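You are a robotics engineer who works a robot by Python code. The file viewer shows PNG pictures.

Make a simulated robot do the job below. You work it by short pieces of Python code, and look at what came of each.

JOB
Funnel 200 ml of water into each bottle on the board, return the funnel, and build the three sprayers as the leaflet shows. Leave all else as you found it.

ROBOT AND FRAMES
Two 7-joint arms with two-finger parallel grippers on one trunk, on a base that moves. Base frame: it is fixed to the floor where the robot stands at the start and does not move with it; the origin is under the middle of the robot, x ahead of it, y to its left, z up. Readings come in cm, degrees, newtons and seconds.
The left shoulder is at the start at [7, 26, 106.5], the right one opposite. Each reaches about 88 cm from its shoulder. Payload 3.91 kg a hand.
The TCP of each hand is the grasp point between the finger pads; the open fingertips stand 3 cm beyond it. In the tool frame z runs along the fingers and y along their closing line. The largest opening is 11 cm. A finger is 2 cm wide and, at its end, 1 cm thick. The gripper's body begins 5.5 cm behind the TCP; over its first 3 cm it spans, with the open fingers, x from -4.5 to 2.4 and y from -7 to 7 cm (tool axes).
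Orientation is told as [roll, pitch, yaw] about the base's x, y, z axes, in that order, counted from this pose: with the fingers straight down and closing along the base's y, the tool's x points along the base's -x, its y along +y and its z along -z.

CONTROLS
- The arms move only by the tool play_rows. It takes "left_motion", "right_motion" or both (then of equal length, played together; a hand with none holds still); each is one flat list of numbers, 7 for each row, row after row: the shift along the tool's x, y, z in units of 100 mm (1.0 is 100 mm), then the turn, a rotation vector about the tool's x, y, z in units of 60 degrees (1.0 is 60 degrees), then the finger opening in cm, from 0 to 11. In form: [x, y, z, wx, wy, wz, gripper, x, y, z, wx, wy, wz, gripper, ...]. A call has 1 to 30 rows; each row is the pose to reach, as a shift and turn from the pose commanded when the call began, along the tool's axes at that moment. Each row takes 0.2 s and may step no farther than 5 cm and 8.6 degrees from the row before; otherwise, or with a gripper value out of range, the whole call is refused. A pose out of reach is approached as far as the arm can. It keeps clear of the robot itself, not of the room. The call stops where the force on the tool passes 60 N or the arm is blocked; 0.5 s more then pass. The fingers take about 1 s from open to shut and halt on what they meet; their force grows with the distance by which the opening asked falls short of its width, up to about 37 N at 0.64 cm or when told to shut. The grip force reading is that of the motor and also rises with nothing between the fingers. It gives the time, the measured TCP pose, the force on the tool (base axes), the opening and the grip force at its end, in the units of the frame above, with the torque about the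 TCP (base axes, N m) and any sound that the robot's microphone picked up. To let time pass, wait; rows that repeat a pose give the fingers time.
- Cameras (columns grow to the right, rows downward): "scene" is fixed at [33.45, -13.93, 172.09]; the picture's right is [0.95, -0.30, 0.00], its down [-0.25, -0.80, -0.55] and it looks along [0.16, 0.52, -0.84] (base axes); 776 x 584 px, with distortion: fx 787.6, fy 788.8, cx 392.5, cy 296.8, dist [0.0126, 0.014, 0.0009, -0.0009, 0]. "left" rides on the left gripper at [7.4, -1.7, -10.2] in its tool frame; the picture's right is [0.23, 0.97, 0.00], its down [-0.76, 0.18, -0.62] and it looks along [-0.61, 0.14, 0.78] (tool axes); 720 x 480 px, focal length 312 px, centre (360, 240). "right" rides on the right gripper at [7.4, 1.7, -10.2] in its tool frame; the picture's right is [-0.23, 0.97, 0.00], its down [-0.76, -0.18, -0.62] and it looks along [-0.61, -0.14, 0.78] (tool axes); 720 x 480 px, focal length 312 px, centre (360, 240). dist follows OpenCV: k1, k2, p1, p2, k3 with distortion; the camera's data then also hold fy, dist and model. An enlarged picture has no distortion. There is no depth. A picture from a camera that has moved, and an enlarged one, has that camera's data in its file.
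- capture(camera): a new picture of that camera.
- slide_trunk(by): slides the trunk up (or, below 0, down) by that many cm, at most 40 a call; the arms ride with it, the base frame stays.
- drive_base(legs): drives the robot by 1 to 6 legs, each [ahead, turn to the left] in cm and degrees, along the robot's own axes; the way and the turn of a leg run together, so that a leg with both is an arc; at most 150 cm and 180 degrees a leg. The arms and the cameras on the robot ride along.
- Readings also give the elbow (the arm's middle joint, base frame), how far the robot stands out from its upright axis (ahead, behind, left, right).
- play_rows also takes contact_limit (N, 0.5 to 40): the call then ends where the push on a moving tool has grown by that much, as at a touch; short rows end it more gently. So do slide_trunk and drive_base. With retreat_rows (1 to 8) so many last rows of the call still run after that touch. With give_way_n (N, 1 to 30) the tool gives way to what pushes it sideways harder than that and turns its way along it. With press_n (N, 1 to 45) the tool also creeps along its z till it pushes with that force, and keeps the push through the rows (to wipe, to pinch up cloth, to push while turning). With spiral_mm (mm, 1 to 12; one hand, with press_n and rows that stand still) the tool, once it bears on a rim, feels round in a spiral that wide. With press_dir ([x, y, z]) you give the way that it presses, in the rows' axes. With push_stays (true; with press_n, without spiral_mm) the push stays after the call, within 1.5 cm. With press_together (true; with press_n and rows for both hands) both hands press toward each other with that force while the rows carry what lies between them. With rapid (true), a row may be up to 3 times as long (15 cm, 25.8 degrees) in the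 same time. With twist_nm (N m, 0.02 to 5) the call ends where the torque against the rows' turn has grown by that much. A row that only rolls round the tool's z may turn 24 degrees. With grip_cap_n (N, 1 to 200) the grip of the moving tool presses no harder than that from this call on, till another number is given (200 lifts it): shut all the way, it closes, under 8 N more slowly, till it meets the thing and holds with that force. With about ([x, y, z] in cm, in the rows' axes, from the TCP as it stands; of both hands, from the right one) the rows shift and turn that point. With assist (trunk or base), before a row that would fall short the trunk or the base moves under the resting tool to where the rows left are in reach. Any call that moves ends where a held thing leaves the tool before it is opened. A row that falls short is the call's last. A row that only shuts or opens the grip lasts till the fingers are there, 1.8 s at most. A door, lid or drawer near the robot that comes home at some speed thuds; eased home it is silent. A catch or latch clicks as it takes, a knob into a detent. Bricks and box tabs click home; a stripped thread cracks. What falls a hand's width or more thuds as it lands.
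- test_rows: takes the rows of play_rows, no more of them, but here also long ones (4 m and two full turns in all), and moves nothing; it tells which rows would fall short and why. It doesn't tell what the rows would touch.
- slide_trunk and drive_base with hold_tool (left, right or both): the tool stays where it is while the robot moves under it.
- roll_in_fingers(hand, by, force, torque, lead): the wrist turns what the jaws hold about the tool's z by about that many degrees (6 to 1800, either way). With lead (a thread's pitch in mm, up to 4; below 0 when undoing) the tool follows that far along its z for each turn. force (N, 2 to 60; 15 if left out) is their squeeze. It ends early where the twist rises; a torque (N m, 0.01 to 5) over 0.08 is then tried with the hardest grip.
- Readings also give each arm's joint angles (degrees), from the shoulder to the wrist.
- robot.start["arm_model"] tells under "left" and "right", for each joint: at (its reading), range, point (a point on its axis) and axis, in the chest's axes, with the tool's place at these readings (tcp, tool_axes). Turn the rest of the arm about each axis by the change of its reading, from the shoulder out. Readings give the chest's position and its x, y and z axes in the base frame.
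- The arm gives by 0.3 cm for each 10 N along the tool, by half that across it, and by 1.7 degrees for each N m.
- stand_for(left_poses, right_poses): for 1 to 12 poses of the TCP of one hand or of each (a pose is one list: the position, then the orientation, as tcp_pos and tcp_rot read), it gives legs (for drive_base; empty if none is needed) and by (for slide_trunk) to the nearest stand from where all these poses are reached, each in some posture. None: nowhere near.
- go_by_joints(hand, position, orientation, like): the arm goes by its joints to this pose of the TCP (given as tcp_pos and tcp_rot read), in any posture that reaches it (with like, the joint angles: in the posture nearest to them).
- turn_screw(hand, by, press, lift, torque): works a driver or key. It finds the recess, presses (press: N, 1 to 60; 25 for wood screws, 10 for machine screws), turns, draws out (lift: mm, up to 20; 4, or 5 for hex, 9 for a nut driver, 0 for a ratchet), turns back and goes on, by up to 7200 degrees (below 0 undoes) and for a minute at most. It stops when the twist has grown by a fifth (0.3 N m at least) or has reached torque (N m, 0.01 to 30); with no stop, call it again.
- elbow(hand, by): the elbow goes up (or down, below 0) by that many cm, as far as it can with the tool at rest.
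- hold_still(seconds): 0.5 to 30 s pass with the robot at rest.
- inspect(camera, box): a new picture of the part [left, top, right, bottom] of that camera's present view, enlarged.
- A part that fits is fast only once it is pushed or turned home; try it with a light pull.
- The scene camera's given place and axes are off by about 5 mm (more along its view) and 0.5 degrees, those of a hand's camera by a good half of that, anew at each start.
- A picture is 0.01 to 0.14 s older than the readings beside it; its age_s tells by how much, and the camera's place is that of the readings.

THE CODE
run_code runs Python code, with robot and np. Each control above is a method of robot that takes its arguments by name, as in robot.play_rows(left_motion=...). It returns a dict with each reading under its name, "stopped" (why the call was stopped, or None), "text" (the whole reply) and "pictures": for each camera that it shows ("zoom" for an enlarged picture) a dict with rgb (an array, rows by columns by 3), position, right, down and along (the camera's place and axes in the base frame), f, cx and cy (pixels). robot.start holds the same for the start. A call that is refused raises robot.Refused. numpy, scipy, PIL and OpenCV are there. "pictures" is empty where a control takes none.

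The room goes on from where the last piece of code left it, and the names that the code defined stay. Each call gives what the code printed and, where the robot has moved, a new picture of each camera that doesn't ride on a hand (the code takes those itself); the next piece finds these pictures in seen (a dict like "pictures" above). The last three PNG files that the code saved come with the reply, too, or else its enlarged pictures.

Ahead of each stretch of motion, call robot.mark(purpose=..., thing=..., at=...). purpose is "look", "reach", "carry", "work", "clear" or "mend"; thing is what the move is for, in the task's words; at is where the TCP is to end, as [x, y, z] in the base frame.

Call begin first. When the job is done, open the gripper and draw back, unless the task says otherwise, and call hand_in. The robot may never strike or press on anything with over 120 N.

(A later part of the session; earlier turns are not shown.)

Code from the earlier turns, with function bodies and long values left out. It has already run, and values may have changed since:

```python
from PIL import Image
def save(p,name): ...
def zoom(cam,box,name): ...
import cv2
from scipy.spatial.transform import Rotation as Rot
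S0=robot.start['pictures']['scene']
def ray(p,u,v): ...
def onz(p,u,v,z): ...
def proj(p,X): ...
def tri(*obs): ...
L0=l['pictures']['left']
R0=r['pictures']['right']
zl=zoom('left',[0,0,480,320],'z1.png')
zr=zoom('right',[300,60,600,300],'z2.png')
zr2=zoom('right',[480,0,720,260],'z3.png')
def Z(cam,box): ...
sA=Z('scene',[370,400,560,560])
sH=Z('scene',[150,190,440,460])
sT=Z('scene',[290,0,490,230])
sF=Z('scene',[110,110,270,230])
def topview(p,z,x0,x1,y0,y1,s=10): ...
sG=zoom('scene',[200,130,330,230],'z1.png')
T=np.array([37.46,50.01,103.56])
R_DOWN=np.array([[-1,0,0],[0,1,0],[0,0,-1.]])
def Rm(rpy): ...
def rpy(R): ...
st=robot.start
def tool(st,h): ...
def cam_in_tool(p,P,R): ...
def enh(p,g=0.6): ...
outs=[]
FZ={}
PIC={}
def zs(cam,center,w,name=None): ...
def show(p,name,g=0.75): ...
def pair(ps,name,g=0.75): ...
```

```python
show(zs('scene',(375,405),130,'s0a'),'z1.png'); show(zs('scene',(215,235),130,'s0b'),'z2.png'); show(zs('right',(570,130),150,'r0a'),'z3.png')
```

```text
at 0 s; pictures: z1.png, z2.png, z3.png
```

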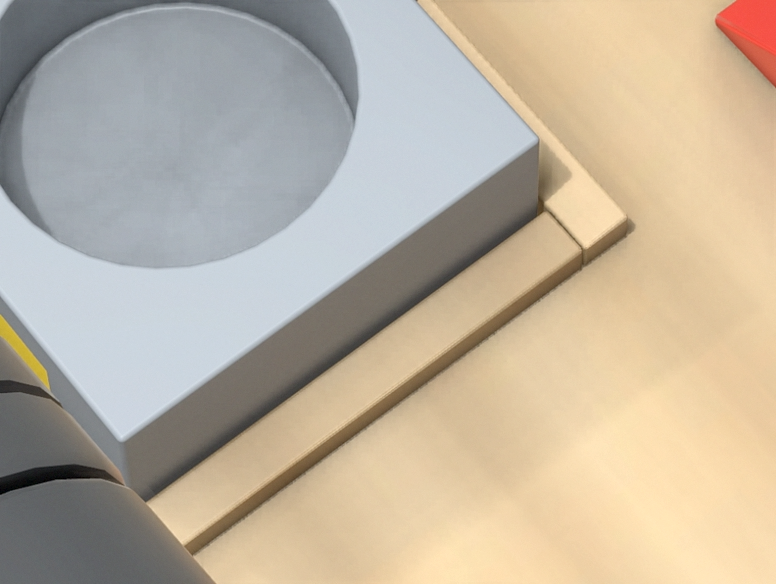

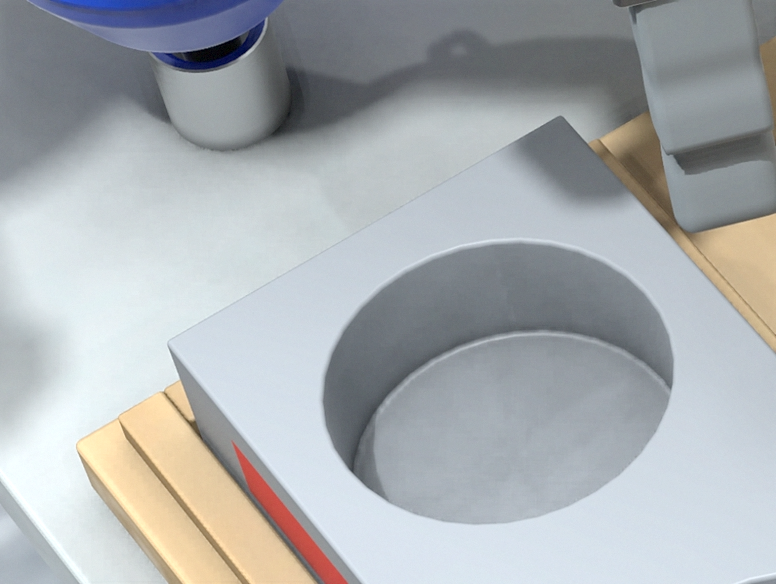

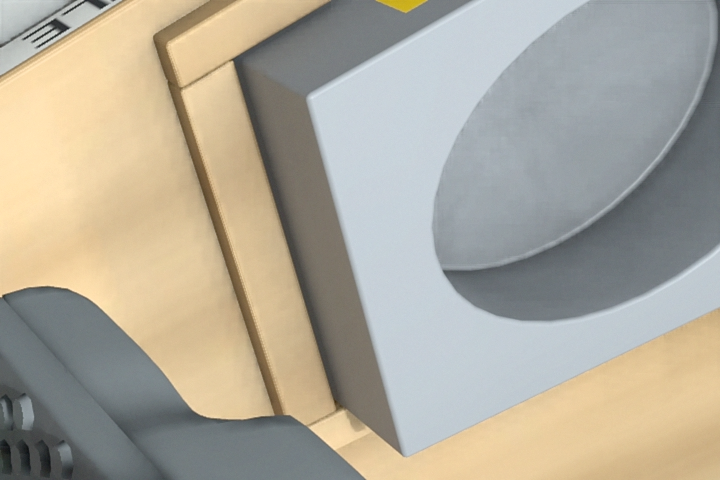

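```python
from scipy.optimize import least_squares
CAL={c:np.zeros(6) for c in ('scene','left','right')}
def cor(p,cal=None,extra=None):
    c=(cal or CAL)[p['cam']]
    if extra is not None: c=c+extra
    C=np.stack([p['right'],p['down'],p['along']],1).astype(float)
    U,_,Vt=np.linalg.svd(C); C=U@Vt
    C2=C@Rot.from_rotvec(np.radians(c[3:])).as_matrix()
    q=dict(p); q['position']=np.array(p['position'])+C@c[:3]; q['right'],q['down'],q['along']=C2.T
    q['cam']='none'
    return q
CAL['none']=np.zeros(6)
for p in (sA,sH,sT,sF,sG,S0): p['cam']='scene'
for p in (zl,L0,FZ['left',0],FZ['left',1]): p['cam']='left'
for p in (zr,zr2,R0,FZ['right',0],FZ['right',1]): p['cam']='right'
OBS=[ (PIC['s0a'],539,140,'Hrb'),(PIC['s0a'],122,442,'Hrf'),(PIC['s0b'],561,115,'Hlb'),(PIC['s0b'],167,343,'Hlf'),
 (PIC['l0a'],267,238,'Hrb'),(PIC['l0b'],354,255,'Hlb'),(PIC['r0a'],307,97,'Hrf'),(PIC['r0a'],405,458,'Hrb'),
 (sA,155,275,'Nr'),(FZ['right',1],287,244,'Nr'),(sA,327,480,'Ny'),(zr,306,276,'Ny'),
 (PIC['s0a'],627,217,'Frb'),(PIC['l0a'],348,240,'Frb'),
 (PIC['s0a'],544,208,'Frb_in'),(PIC['r0a'],340,408,'Frb_in')]
# fingertip corners in tool frame: (pic,u,v,sx,sy,hand)
l4=Z('left',[120,120,300,240]); l4['cam']='left'
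FOBS=[(FZ['left',0],447,152,1,-1,'left'),(l4,466,258,-1,-1,'left'),(FZ['left',1],333,101,1,1,'left'),(FZ['left',1],189,358,-1,1,'left'),
      (FZ['right',0],337,87,1,-1,'right'),(FZ['right',0],428,260,-1,-1,'right'),(FZ['right',1],311,114,1,1,'right'),(FZ['right',1],308,351,-1,1,'right')]
def tool_from_cam(p,h):
    # tool pose as implied by the camera's given pose
    s=-1 if h=='left' else 1
    c=np.array([7.4,1.7*s,-10.2])
    Ct=CT[h]
    C=np.stack([p['right'],p['down'],p['along']],1); U,_,Vt=np.linalg.svd(C); C=U@Vt
    R=C@Ct.T
    return np.array(p['position'])-R@c,R
def orth(C):
    U,_,Vt=np.linalg.svd(C); return U@Vt
a=np.array([0.2275,0.9738,0.0]); al=np.array([-0.607,0.1405,0.782]); al/=np.linalg.norm(al); a-=al*(a@al); a/=np.linalg.norm(a)
CT={'left':np.stack([a,np.cross(al,a),al],1)}
a=np.array([-0.2275,0.9738,0.0]); al=np.array([-0.607,-0.1405,0.782]); al/=np.linalg.norm(al); a-=al*(a@al); a/=np.linalg.norm(a)
CT['right']=np.stack([a,np.cross(al,a),al],1)
print(CT['left'].T.round(3))
for h,p in (('left',L0),('right',R0)):
    P,R=tool_from_cam(p,h); print(h,P.round(2),rpy(R).round(2), st[h+'_tcp_pos'])
def BA(OBS,verbose=True):
    names=sorted({o[3] for o in OBS})
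    X0={}
    for n in names:
        ob=[(cor(p),u,v) for p,u,v,m in OBS if m==n]
        X0[n]=tri(*ob)[0] if len(ob)>1 else onz(*ob[0],88.5)
    x0=np.concatenate([CAL['scene'],CAL['left'],CAL['right'],[1,5.6,2.9]]+[X0[n] for n in names])
    def unpack(x):
        cal={'scene':x[:6],'left':x[6:12],'right':x[12:18]}
        return cal,x[18:21],{n:x[21+3*i:24+3*i] for i,n in enumerate(names)}
    def res(x):
        cal,fg,X=unpack(x); r=[]
        r+=list(cal['scene']/[.3,.3,.6,.3,.3,.3]); r+=list(cal['left']/[.17,.17,.3,.17,.17,.17]); r+=list(cal['right']/[.17,.17,.3,.17,.17,.17])
        r+=list((fg-[1,5.55,3])/[.1,.15,.15])
        for p,u,v,n in OBS:
            q=cor(p,cal); o,d=ray(q,u,v); e=X[n]-o; e=e-d*(e@d)
            r+=[e@q['right']/.05,e@q['down']/.05]
        for p,u,v,sx,sy,h in FOBS:
            P,R=tool_from_cam(p,h); q=cor(p,cal); o,d=ray(q,u,v); e=P+R@(fg*[sx,sy,1])-o; e=e-d*(e@d)
            r+=[e@q['right']/.03,e@q['down']/.03]
        # scene view of left fingertip
        P,R=tool_from_cam(L0,'left'); q=cor(sG,cal); o,d=ray(q,436,542); e=P+R@[0,-fg[1]-0.8,fg[2]-0.2]-o; e=e-d*(e@d)
        r+=[e@q['right']/.08,e@q['down']/.2]
        H=[X[n] for n in ('Hlf','Hlb','Hrb','Hrf')]
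        r+=[(H[i][2]-H[0][2])/.02 for i in (1,2,3)]+list((H[0]+H[2]-H[1]-H[3])[:2]/.03)+[(H[1]-H[0])@(H[3]-H[0])/34/.03]
        r+=[(X['Nr'][2]-X['Ny'][2])/.03]
        return np.array(r)
    s=least_squares(res,x0)
    cal,fg,X=unpack(s.x)
    cov=np.linalg.inv(s.jac.T@s.jac); sd=np.sqrt(np.diag(cov))
    if verbose:
        print('cost',2*s.cost,len(s.fun)-len(s.x))
        for c in cal: print(c,cal[c].round(2))
        print('fg',fg.round(2))
        for i,n in enumerate(names): print(n,X[n].round(2),sd[21+3*i:24+3*i].round(2))
        print(s.fun.round(1))
    return cal,fg,X
cal,fg,X=BA(OBS)
```

```text
[[ 0.227  0.974  0.001]
 [-0.762  0.178 -0.623]
 [-0.607  0.141  0.782]]
left [ 37.35  50.04 103.47] [-0.01 -0.01  0.  ] [37.46, 50.01, 103.56]
right [ 31.65   3.02 112.14] [-0.11  0.01 -0.06] [31.54, 3.09, 112.05]
cost 13.533254014086655 33
scene [ 0.03  0.21 -0.11 -0.4   0.08  0.2 ]
left [-0.03  0.    0.32 -0.13 -0.01 -0.2 ]
right [-0.17  0.15  0.05  0.12 -0.1   0.01]
fg [0.99 5.7  2.98]
Frb [48.8  25.44 85.02] [0.1  0.08 0.18]
Frb_in [47.26 26.16 85.02] [0.13 0.13 0.28]
Hlb [34.9  57.96 88.1 ] [0.07 0.09 0.17]
Hlf [25.27 54.24 88.09] [0.08 0.09 0.17]
Hrb [47.15 26.19 88.09] [0.09 0.07 0.17]
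Hrf [37.53 22.47 88.1 ] [0.08 0.07 0.17]
Nr [43.71 15.16 87.25] [0.12 0.09 0.25]
Ny [46.58  7.66 87.25] [0.14 0.08 0.25]
[ 0.1  0.7 -0.2 -1.3  0.3  0.7 -0.2  0.   1.1 -0.7 -0.  -1.2 -1.   0.9
  0.2  0.7 -0.6  0.  -0.1  1.  -0.1  0.2 -0.3 -0.  -0.2 -0.2  0.3  0.3
 -0.3 -0.2  0.5  0.  -0.1 -0.2 -0.4 -0.1 -0.4 -0.   0.   0.   0.   0.
  0.4  0.4  0.1 -0.2  0.2  0.1  0.3 -0.1 -0.1 -0.2  0.   0.2 -0.1  0.1
 -0.2 -0.2 -0.3 -0.1  0.2 -0.2 -0.1 -0.3 -0.8  0.3  0.5 -0.1  0.9  0.2
 -0.1  0.1 -0.1  0.1 -0.3 -0.  -0.1 -0. ]
at 0 s; pictures: 037_zoom.png
```

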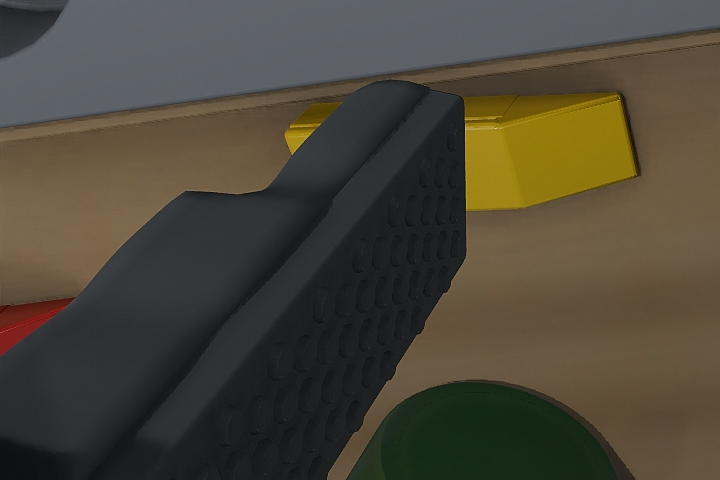

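```python
CAL.update(cal)
show(zs('scene',(343,178),130,'s_red'),'z1.png'); show(zs('scene',(433,257),140,'s_green'),'z2.png'); show(zs('scene',(497,467),145,'s_yel'),'z3.png')
```

```text
at 0 s; pictures: z1.png, z2.png, z3.png
```

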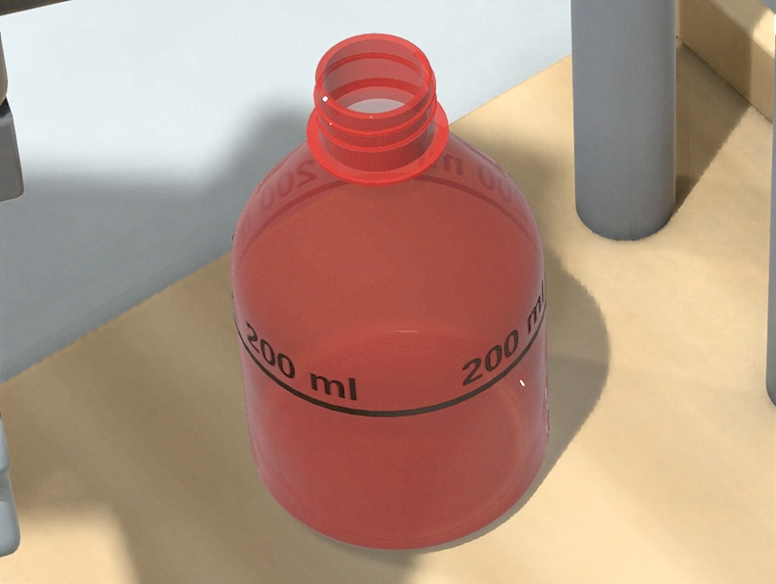

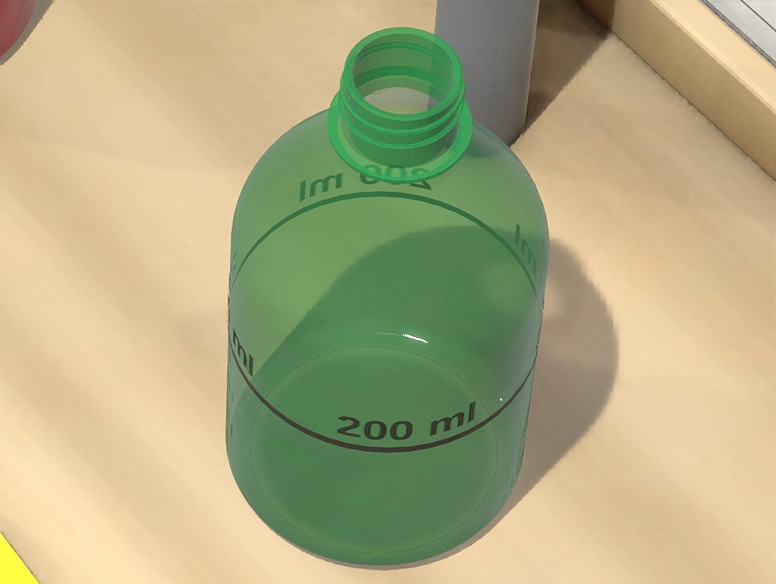

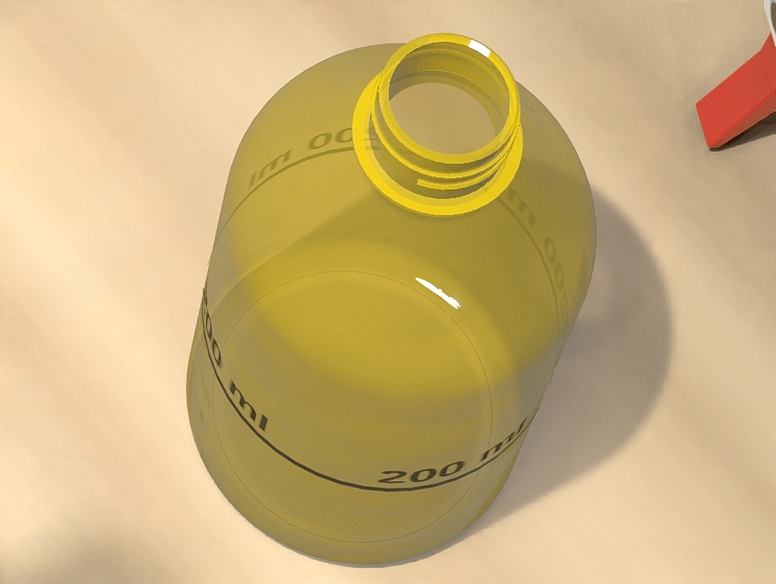

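```python
def zline(p,u,v,xy):
    # height on the vertical through xy nearest the pixel ray
    o,d=ray(cor(p),u,v); t=((np.array(xy[:2])-o[:2])@d[:2])/(d[:2]@d[:2]); Q=o+t*d
    return Q[2], np.linalg.norm(Q[:2]-xy[:2])
print('board z',zline(PIC['s0a'],627,233,X['Frb']))
def circ_res(p,pts,c,z,r):
    q=cor(p); return [np.linalg.norm(onz(q,u,v,z)[:2]-c)-r for u,v in pts]
BD={'red':dict(p=PIC['s_red'],line=[(237,322),(270,372),(330,408),(385,414),(440,408),(500,374),(544,316),(300,200),(470,190)],
   base=[(262,478),(300,521),(350,543),(400,549),(460,538),(510,506),(540,466)],top=[(374,33),(317,75),(432,76),(374,119),(335,44),(414,44)]),
 'green':dict(p=PIC['s_green'],line=[(232,345),(270,404),(330,441),(390,450),(450,443),(505,405),(536,355),(380,194),(300,212),(250,254),(470,217),(520,265)],
   base=[(232,470),(262,518),(320,555),(380,565),(440,555),(490,522),(515,480)],top=[(403,27),(343,72),(464,76),(402,121),(362,38),(446,41)]),
 'yellow':dict(p=PIC['s_yel'],line=[(206,335),(235,405),(285,459),(340,483),(395,490),(460,478),(510,447),(540,412),(330,150),(270,176),(520,222)],
   base=[(190,430),(220,490),(280,545),(360,568),(430,553),(485,512)],top=[(445,33),(378,92),(519,102),(450,166),(400,48),(497,53)])}
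def fitb(z0):
    def res(x):
        R,hl,rn=x[:3]; r=[]
        for i,(n,b) in enumerate(BD.items()):
            c=x[3+3*i:5+3*i]; zt=x[5+3*i]
            r+=circ_res(b['p'],b['line'],c,z0+hl,R)+circ_res(b['p'],b['base'],c,z0+0.3,R-0.08)+circ_res(b['p'],b['top'],c,zt,rn)
        return r
    s=least_squares(res,[3.6,5.5,1.3,49,58,96,56,42,98,54,14,100]); return s.x.round(2),np.std(s.fun).round(3)
for z0 in (84.2,84.4): print(z0,fitb(z0))
show(zs('scene',(400,125),170,'s_tubes'),'z1.png'); show(zs('scene',(435,175),130,'s_tubes2'),'z2.png'); show(zs('scene',(365,55),150,'s_water'),'z3.png')
```

```text
board z (np.float64(84.29941702104436), np.float64(0.028503096011946765))
84.2 (array([  3.63,   5.34,   1.29,  48.95,  57.36,  96.62,  55.99,  40.22,
        98.64,  53.33,  11.72, 100.64]), np.float64(0.032))
84.4 (array([  3.62,   5.33,   1.28,  48.92,  57.19,  96.8 ,  55.94,  40.09,
        98.81,  53.28,  11.66, 100.81]), np.float64(0.032))
at 0 s; pictures: z1.png, z2.png, z3.png
```

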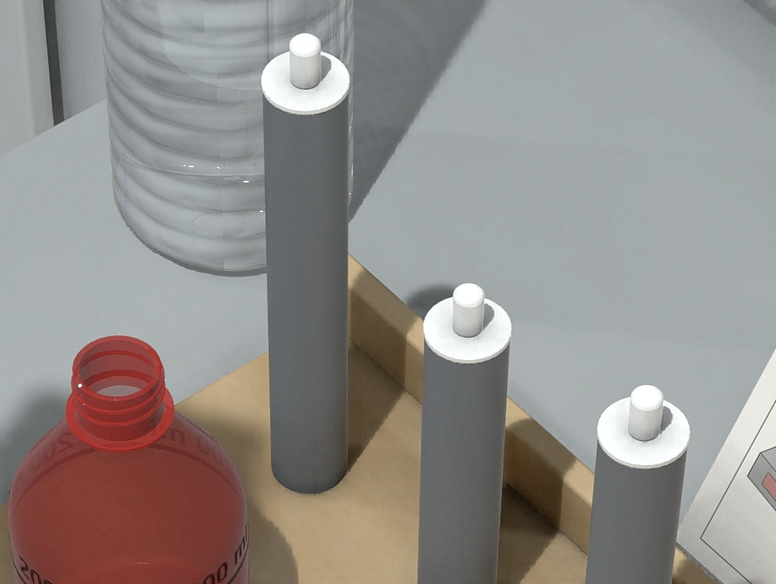

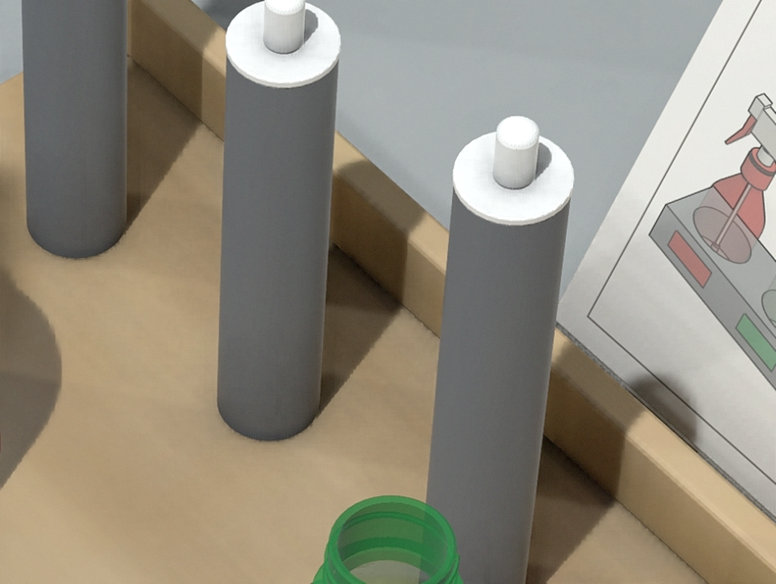

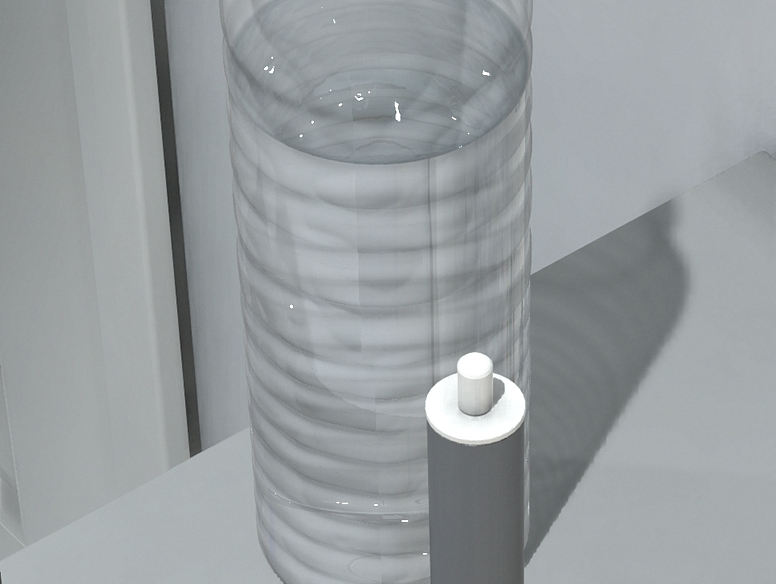

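```python
z0=84.3
c=onz(cor(PIC['s0b']),78,443,z0); print('board corner',c.round(2), zline(PIC['s0b'],91,482,c))
def fitc(p,pts,z=None,r=None,init=(50,50,90,2)):
    def res(x):
        zz=z if z is not None else x[2]; rr=r if r is not None else x[3]
        return circ_res(p,pts,x[:2],zz,rr)+[1e-4*(x[2]-init[2]),1e-4*(x[3]-init[3])]
    c0=np.mean([onz(cor(p),u,v,z if z is not None else init[2]) for u,v in pts],0)
    s=least_squares(res,[c0[0],c0[1],init[2],init[3]]); x=s.x
    return np.array([x[0],x[1],z if z is not None else x[2],r if r is not None else x[3]]).round(2),np.std(s.fun).round(3)
t2=PIC['s_tubes2']; t1=PIC['s_tubes']
b1=fitc(t2,[(27,218),(40,245),(75,258),(108,249),(126,222)],z=z0); b2=fitc(t2,[(217,400),(232,428),(268,440),(302,430),(319,402)],z=z0)
print(b1,b2)
print('flange1',zline(t1,305,80,b1[0]),'flange2',zline(t1,467,327,b2[0]),'stub top',zline(t1,305,42,b1[0]),zline(t1,469,292,b2[0]))
f1=fitc(t1,[(261,81),(349,80),(305,113),(275,57),(335,57)],z=zline(t1,305,80,b1[0])[0]); f2=fitc(t1,[(423,328),(511,327),(467,361),(436,303),(498,303)],z=zline(t1,467,327,b2[0])[0]); print(f1,f2)
print('flange3',fitc(t2,[(453,175),(573,176),(513,222),(470,141),(556,141)],r=f2[0][3],init=(0,0,98,1.2)), onz(cor(t2),513,175,98.7))
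sW=PIC['s_water']
for zt in (82.8,83.1):
    wb=fitc(t1,[(114,190),(128,222),(160,250),(200,267),(250,273),(354,195)],z=zt+0.3); print('water base',wb)
print(fitc(sW,[(228,60),(260,125),(320,156),(380,164),(440,157),(500,118),(530,55)],r=4.0,init=(0,0,100,4)))
show(zs('scene',(178,172),130,'s_fun'),'z1.png',0.55)
```

```text
board corner [22.48 55.09 84.3 ] (np.float64(82.79527078316434), np.float64(0.07071161588876423))
(array([56.34, 62.97, 84.3 ,  1.24]), np.float64(0.008)) (array([59.03, 55.97, 84.3 ,  1.24]), np.float64(0.003))
flange1 (np.float64(100.49526856004994), np.float64(0.05157327725435785)) flange2 (np.float64(96.49070731218146), np.float64(0.04709738365418426)) stub top (np.float64(101.89390345659484), np.float64(0.0685617160507964)) (np.float64(97.88626970750624), np.float64(0.06840029852091478))
(array([ 56.38,  62.92, 100.5 ,   1.31]), np.float64(0.025)) (array([59.08, 55.94, 96.49,  1.31]), np.float64(0.023))
flange3 (array([61.92, 49.22, 98.15,  1.31]), np.float64(0.03)) [61.69618201 48.74668    98.7       ]
water base (array([58.1 , 77.33, 83.1 ,  4.2 ]), np.float64(0.069))
water base (array([58.01, 77.02, 83.4 ,  4.19]), np.float64(0.069))
(array([ 57.27,  74.34, 102.28,   4.  ]), np.float64(0.055))
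at 0 s; pictures: z1.png
```

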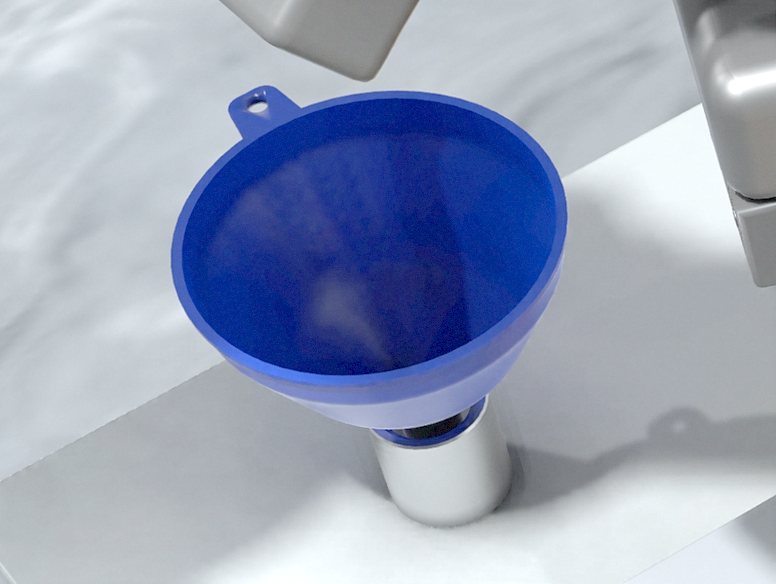

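```python
sf=PIC['s_fun']; lc=PIC['l0c']
ps=[(171,256),(185,203),(235,146),(310,105),(395,91),(480,105),(545,152),(567,215),(545,283),(480,345),(400,378),(330,386),(250,368),(195,322)]
pl=[(208,0),(170,80),(152,180),(162,285),(200,352),(260,390),(330,400),(420,384),(520,342),(620,274),(719,177)]
def res(x): return circ_res(sf,ps,x[:2],x[2],x[3])+circ_res(lc,pl,x[:2],x[2],x[3])
s=least_squares(res,[27,64,95,4.5]); print(s.x.round(2),s.fun.round(2))
FUN=s.x
print('stand base',fitc(sf,[(385,492),(410,519),(445,527),(485,516),(510,482)],z=82.8))
print('band bottom',[zline(sf,330,405,FUN[:2]+4.5*np.array([0,-1]))])
print('tab hole',onz(cor(sf),258,107,FUN[2]).round(2), onz(cor(sf),252,88,FUN[2]).round(2))
def draw_circle(im,p,c,z,r,col=(255,255,0),n=60):
    t=np.linspace(0,2*np.pi,n); uv=proj(cor(p),np.stack([c[0]+r*np.cos(t),c[1]+r*np.sin(t),np.full(n,z)],1))
    cv2.polylines(im,[np.round(uv*8).astype(np.int32)],True,col,1,cv2.LINE_AA,3)
im=enh(sf,0.55).copy()
for z,r_ in ((FUN[2],FUN[3]),(FUN[2]-1,FUN[3]),(82.8,1.6),(87,1.6)):
    draw_circle(im,sf,FUN,z,r_)
Image.fromarray(im).save('z1.png')
z=zs('scene',(186,192),50); show(z,'z2.png',0.5)
z=zs('left',(585,30),110); show(z,'z3.png',0.5)
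```

```text
[27.39 65.48 91.34  4.47] [-0.01  0.01 -0.    0.04  0.03  0.05  0.03  0.03 -0.01 -0.01  0.01  0.05
  0.02 -0.07  0.    0.05 -0.02 -0.04 -0.03 -0.01 -0.01 -0.03 -0.02 -0.02
 -0.04]
stand base (array([27.35, 65.41, 82.8 ,  1.53]), np.float64(0.027))
band bottom [(np.float64(91.20371279945167), np.float64(1.6579820502647853))]
tab hole [25.57 70.26 91.34] [25.53 70.91 91.34]
at 0 s; pictures: z1.png, z2.png, z3.png
```

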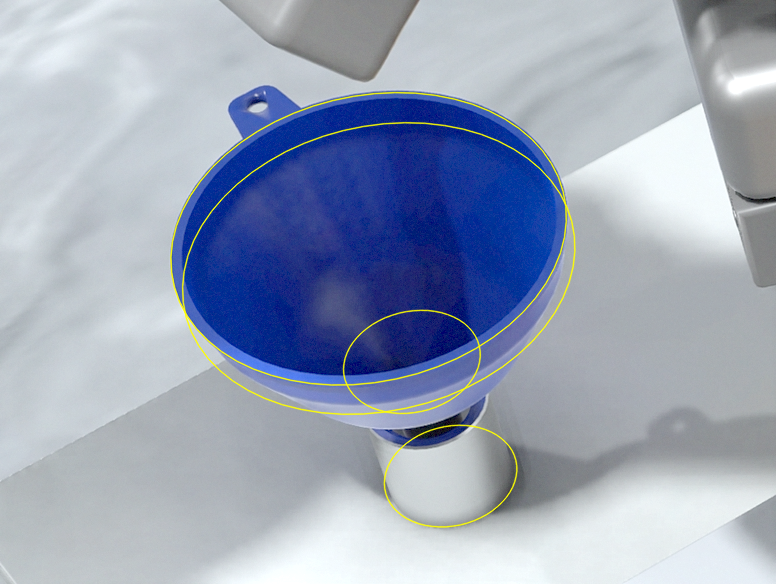

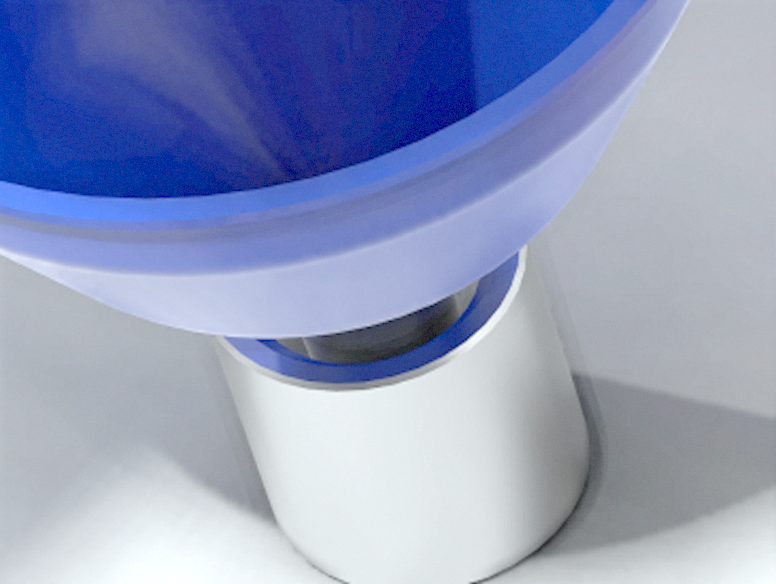

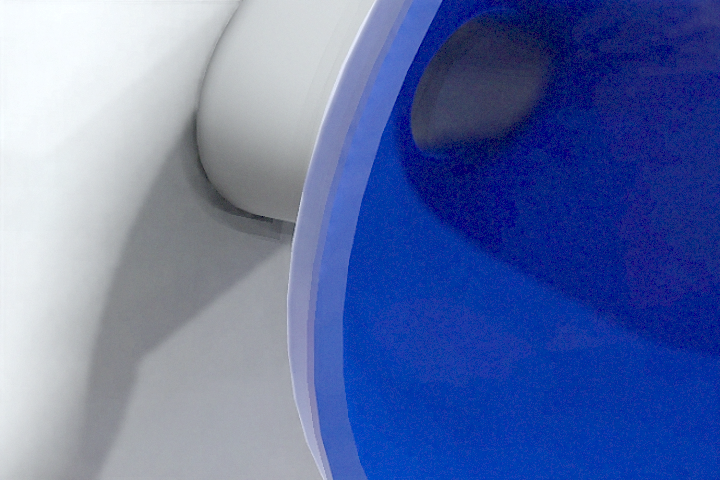

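```python
AM=robot.start['arm_model']
TH=np.radians(21.1); RT=Rot.from_euler('z',TH).as_matrix()
def W(u,v,z): return RT@np.array([u,v,z],float)
def Tb(p): return RT.T@np.array(p,float)
def rodr(a,t):
    a=np.asarray(a)/np.linalg.norm(a); K=np.array([[0,-a[2],a[1]],[a[2],0,-a[0]],[-a[1],a[0],0]])
    return np.eye(3)+np.sin(t)*K+(1-np.cos(t))*K@K
def fk(h,q):
    m=AM[h]; R=np.eye(3); t=np.zeros(3); pts=[]; axs=[]
    for i in range(7):
        p=np.array(m['point'][i]); a=np.array(m['axis'][i])
        pts.append(R@p+t); axs.append(R@a)
        Ri=rodr(a,np.radians(q[i]-m['at'][i])); t=R@(p-Ri@p)+t; R=R@Ri
    return R@np.array(m['tcp'])+t, R@orth(np.array(m['tool_axes']).T), np.array(pts), np.array(axs)
for h in ('left','right'):
    print(h,np.round(fk(h,[0,0,0,0,0,0,0])[2],1).tolist(),fk(h,[0]*7)[0].round(1),fk(h,[0]*7)[1].round(2).tolist(), np.round(fk(h,[0]*7)[3],2).tolist())
z=zs('right',(320,60),300); show(z,'z1.png',0.6)
for zz in (0,10,20,30): print(zz,[onz(cor(R0),u,v,zz).round(1) for u,v in ((272,2),(325,17),(372,2))])
z=zs('right',(110,130),300); show(z,'z2.png',0.6)
show(zs('scene',(690,470),260),'z3.png',0.6)
```

```text
left [[7.0, 18.8, 0.0], [7.0, 26.0, 0.0], [7.0, 26.0, -11.3], [10.1, 26.0, -37.8], [7.0, 26.0, -61.0], [7.0, 26.0, -68.8], [7.0, 26.0, -74.3]] [  7.   26.  -87.8] [[-1.0, 0.0, 0.0], [0.0, 1.0, 0.0], [-0.0, 0.0, -1.0]] [[0.0, -1.0, -0.0], [1.0, -0.0, 0.0], [-0.0, -0.0, 1.0], [-0.0, -1.0, -0.0], [1.0, -0.0, 0.0], [-0.0, -1.0, -0.0], [-0.0, -0.0, 1.0]]
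right [[7.0, -18.8, 0.0], [7.0, -26.0, -0.0], [7.0, -26.0, -11.4], [10.1, -26.0, -37.8], [7.0, -26.0, -61.1], [7.0, -26.0, -68.8], [7.0, -26.0, -74.3]] [  7.  -26.  -87.8] [[-1.0, -0.0, 0.0], [-0.0, 1.0, 0.0], [-0.0, 0.0, -1.0]] [[0.0, -1.0, -0.0], [-1.0, -0.0, -0.0], [0.0, 0.0, -1.0], [0.0, -1.0, -0.0], [-1.0, -0.0, -0.0], [-0.0, -1.0, -0.0], [0.0, 0.0, -1.0]]
0 [array([ 20.4, -23. ,   0. ]), array([27.8, -8. ,  0. ]), array([27.5,  7.4,  0. ])]
10 [array([ 20.7, -20.7,  10. ]), array([27.5, -7. , 10. ]), array([27.2,  7.1, 10. ])]
20 [array([ 21. , -18.5,  20. ]), array([27.2, -6. , 20. ]), array([27. ,  6.9, 20. ])]
30 [array([ 21.3, -16.2,  30. ]), array([26.9, -4.9, 30. ]), array([26.7,  6.7, 30. ])]
at 0 s; pictures: z1.png, z2.png, z3.png
```

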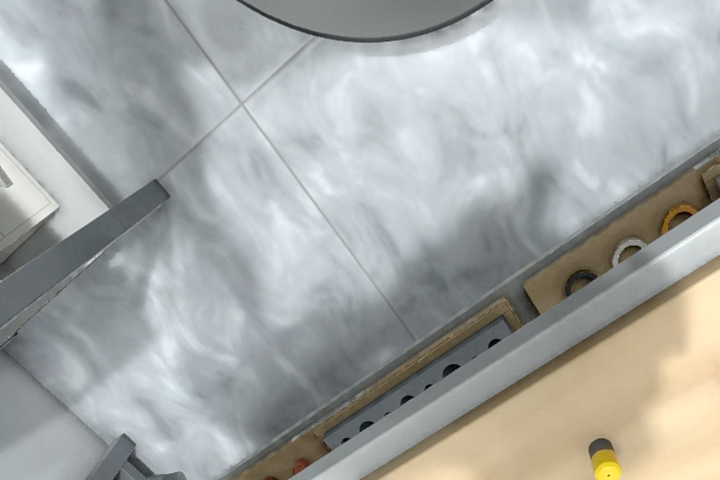

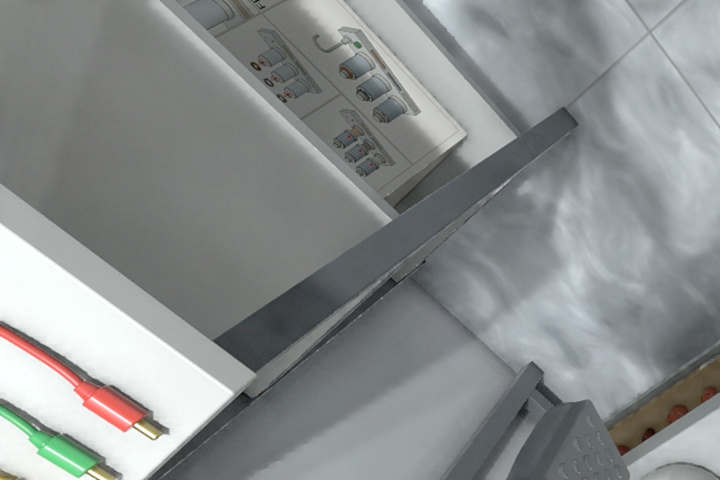

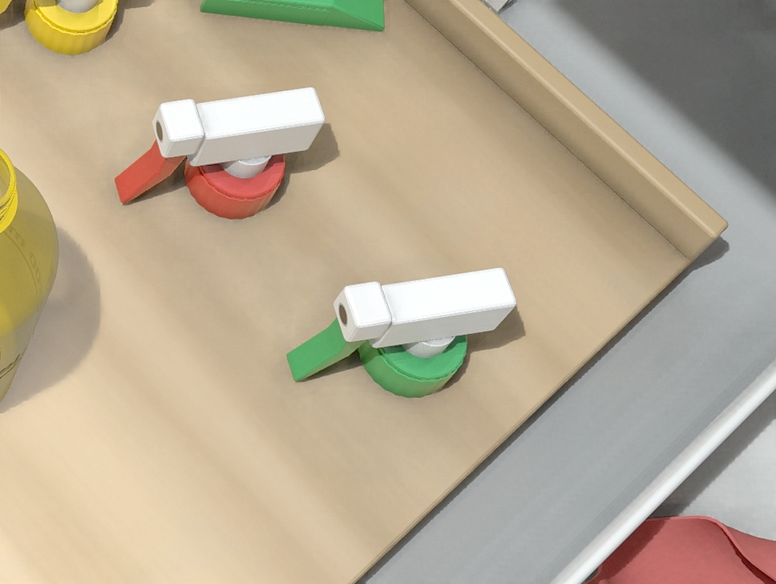

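```python
show(zs('scene',(535,368),80,'s_hy'),'z1.png'); show(zs('scene',(590,423),85,'s_hr'),'z2.png'); show(zs('scene',(651,483),90,'s_hg'),'z3.png')
```

```text
at 0 s; pictures: z1.png, z2.png, z3.png
```

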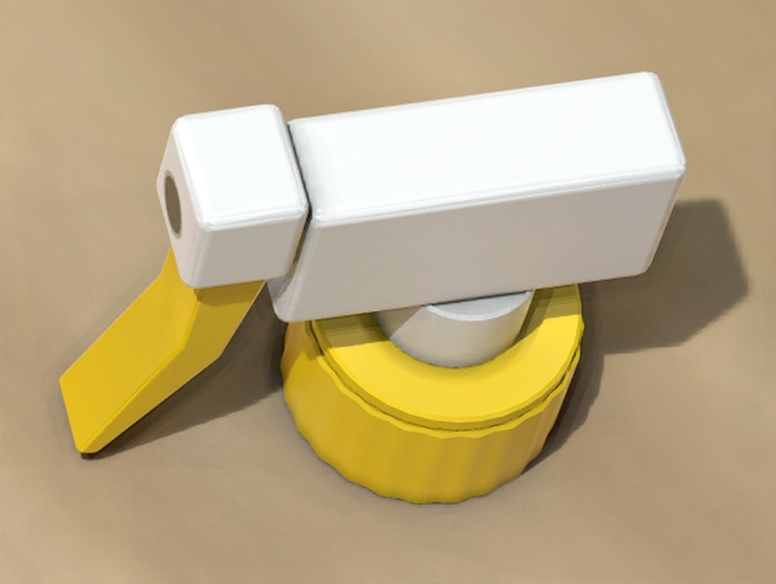

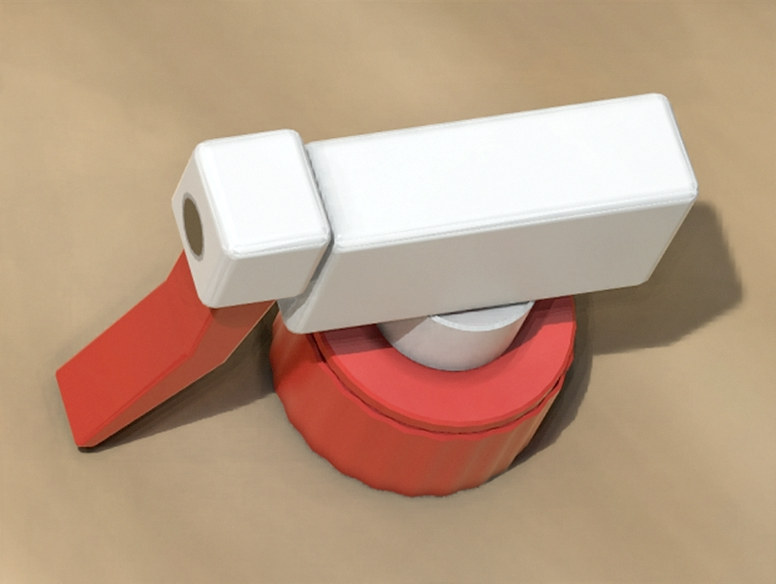

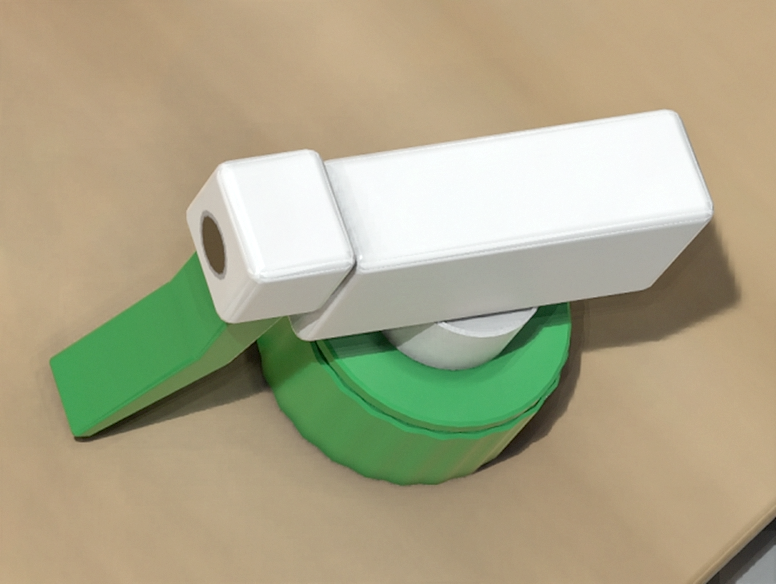

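```python
show(zs('scene',(356,307),80,'s_sy'),'z1.png'); show(zs('scene',(457,374),80,'s_sr'),'z2.png'); show(zs('scene',(613,368),80,'s_sg'),'z3.png')
```

```text
at 0 s; pictures: z1.png, z2.png, z3.png
```

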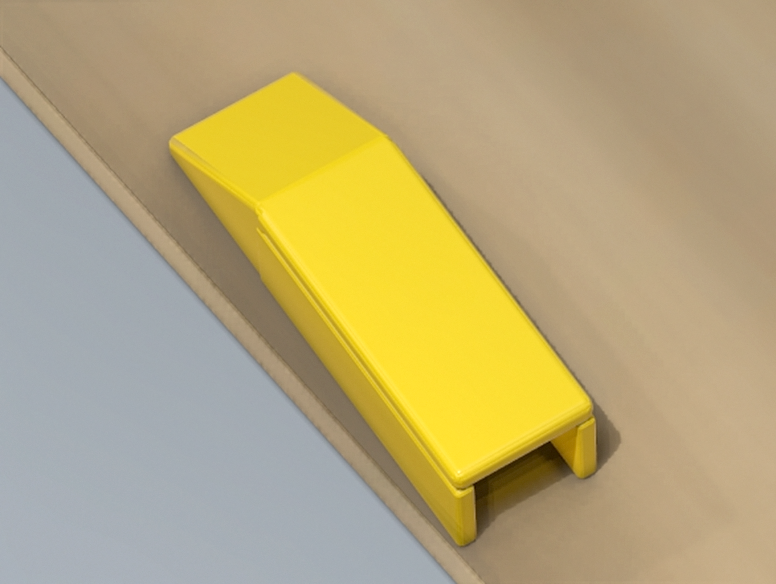

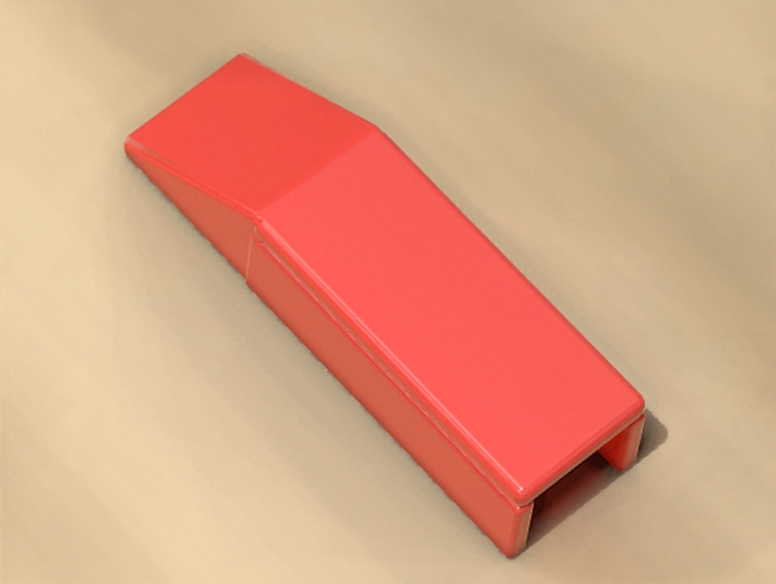

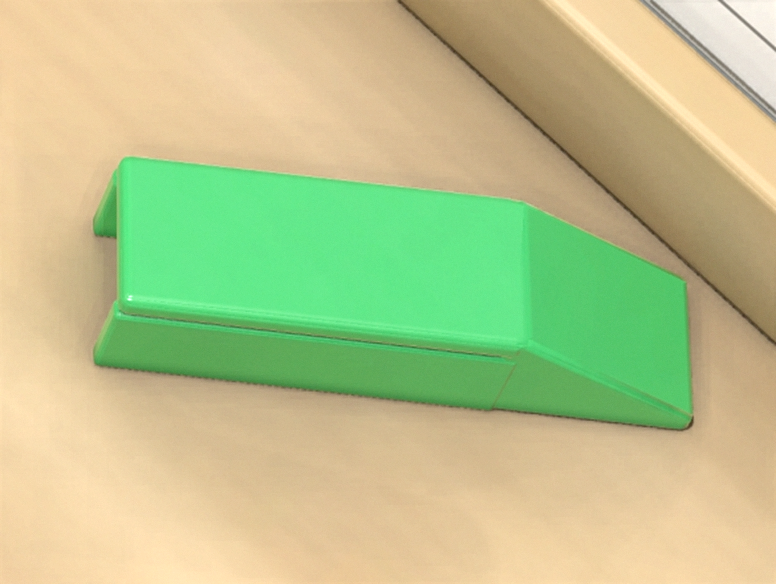

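```python
def loc(c,yaw,a,b,z):
    t=np.radians(yaw); return np.array([c[0]+a*np.cos(t)-b*np.sin(t),c[1]+a*np.sin(t)+b*np.cos(t),z])
HO={'yellow':(PIC['s_hy'],[(654,70),(688,170),(314,222),(288,121),(646,274),(283,323),(177,114),(275,103),(202,226),(309,212),(191,290),(173,204)],[(281,370),(295,425),(345,478),(425,504),(490,488),(535,445)],[(306,325),(335,385),(390,425),(460,438),(520,422),(565,385)]),
'red':(PIC['s_hr'],[(664,91),(700,192),(338,250),(306,144),(647,285),(294,335),(200,140),(294,127),(230,255),(333,241),(208,308),(192,227)],[(272,370),(290,425),(340,472),(420,497),(485,482),(520,452)],[(310,345),(345,393),(400,425),(460,435),(520,418),(560,385)]),
'green':(PIC['s_hg'],[(674,108),(715,214),(363,270),(324,161),(647,290),(306,341),(220,162),(313,148),(258,278),(358,264),(228,324),(212,244)],[(260,360),(280,410),(340,463),(420,485),(470,473)],[(315,345),(350,395),(410,428),(470,434),(530,412),(562,378)])}
def headpts(m):
    Lb,Lf,Ln,wb,wn,zb0,zb1,zn0,zn1,zh=m[:10]
    return [(-Lb,-wb,zb1),(-Lb,wb,zb1),(Lf,wb,zb1),(Lf,-wb,zb1),(-Lb,wb,zb0),(Lf,wb,zb0),(Ln,-wn,zn1),(Lf,-wn,zn1),(Ln,wn,zn1),(Lf,wn,zn1),(Ln,wn,zn0),(Ln,0,zh)]
def res(x):
    r=[]
    for i,(n,(p,pts,base,top)) in enumerate(HO.items()):
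        c=x[12+3*i:14+3*i]; yaw=x[14+3*i]; q=cor(p)
        P=[loc(c,yaw,a,b,z0+z) for a,b,z in headpts(x)]
        r+=list(((proj(q,P)-np.array(pts))/78).ravel())
        r+=circ_res(p,base,c,z0,x[10])+circ_res(p,top,c,z0+x[11],x[10])
    return r
s=least_squares(res,[2.3,2.3,3.5,.75,.8,3,5,3.5,5,4.3,1.9,2, 64,24,172,67.5,15,172,70.5,7,172])
HM=s.x[:12]; print('Lb,Lf,Ln,wb,wn,zb0,zb1,zn0,zn1,zh,rc,hc',HM.round(2),np.std(s.fun).round(3))
HEAD={n:s.x[12+3*i:15+3*i] for i,n in enumerate(HO)}
for n in HEAD: print(n,HEAD[n].round(2),Tb([*HEAD[n][:2],0]).round(2),(HEAD[n][2]-21.1).round(1))
# shrouds
SO={'yellow':(PIC['s_sy'],[(459,484),(595,408),(260,207),(386,137),(169,143),(296,71),(462,547),(588,479)],-1),
'red':(PIC['s_sr'],[(521,498),(647,402),(256,215),(375,125),(124,141),(243,53),(512,558),(632,470)],-1),
'green':(PIC['s_sg'],[(124,305),(122,157),(524,346),(527,202),(693,416),(686,281),(95,366),(94,228)],1)}
def res(x):
    L1,L2,w,h,ht=x[:5]; r=[]
    for i,(n,(p,pts,sg)) in enumerate(SO.items()):
        c=x[5+3*i:7+3*i]; yaw=x[7+3*i]
        P=[loc(c,yaw,a,b*sg,z0+z) for a,b,z in [(0,w,h),(0,-w,h),(-L1,w,h),(-L1,-w,h),(-L2,w,ht),(-L2,-w,ht),(0,w,0),(0,-w,0)]]
        r+=list(((proj(cor(p),P)-np.array(pts))/78).ravel())
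    return r
s=least_squares(res,[5,7.5,1,1.6,.3,46,37,-78,55.5,24,-68,70,23,155]); SM=s.x[:5]; print('L1,L2,w,h,ht',SM.round(2),np.std(s.fun).round(3))
SHR={n:s.x[5+3*i:8+3*i] for i,n in enumerate(SO)}
for n in SHR: print(n,SHR[n].round(2),Tb([*SHR[n][:2],0]).round(2),(SHR[n][2]-21.1).round(1))
zH=88.1
h1=fitc(PIC['s0b'],[(323,400),(350,315),(420,260),(510,239),(600,259),(660,315),(673,365),(650,440),(580,498),(485,524),(400,507),(345,460)],z=zH); print(h1,Tb(h1[0][:3]))
h3=fitc(PIC['s0a'],[(360,90),(340,165),(280,230),(165,268),(70,247),(10,200),(340,20)],z=zH); print(h3,Tb(h3[0][:3]))
print(fitc(PIC['s0b'],[(355,465),(385,397),(450,348),(540,330),(620,350),(665,385)],r=h1[0][3],init=(0,0,85,3.8)))
show(zs('scene',(402,479),40,'s_nr'),'z1.png'); 
show(zs('scene',(585,190),60),'z2.png')
```

```text
Lb,Lf,Ln,wb,wn,zb0,zb1,zn0,zn1,zh,rc,hc [2.14 2.5  3.87 0.72 0.77 3.68 6.33 5.05 6.58 5.68 1.75 1.93] 0.042
yellow [ 64.16  23.04 170.44] [68.15 -1.6   0.  ] 149.3
red [ 67.47  14.47 170.78] [ 68.16 -10.79   0.  ] 149.7
green [ 70.78   5.9  170.89] [ 68.16 -19.97   0.  ] 149.8
L1,L2,w,h,ht [5.06 7.5  1.02 1.8  0.32] 0.028
yellow [ 46.25  35.89 -74.33] [56.07 16.83  0.  ] -95.4
red [ 55.84  22.87 -68.5 ] [60.33  1.24  0.  ] -89.6
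green [ 69.97  22.49 155.29] [73.37 -4.21  0.  ] 134.2
(array([32.05, 51.04, 88.1 ,  3.86]), np.float64(0.03)) [48.27539788 36.08005072 88.1       ]
(array([40.36, 29.43, 88.1 ,  3.83]), np.float64(0.013)) [48.24871073 12.92735135 88.1       ]
(array([31.97, 53.13, 82.12,  3.86]), np.float64(0.017))
at 0 s; pictures: z1.png, z2.png
```

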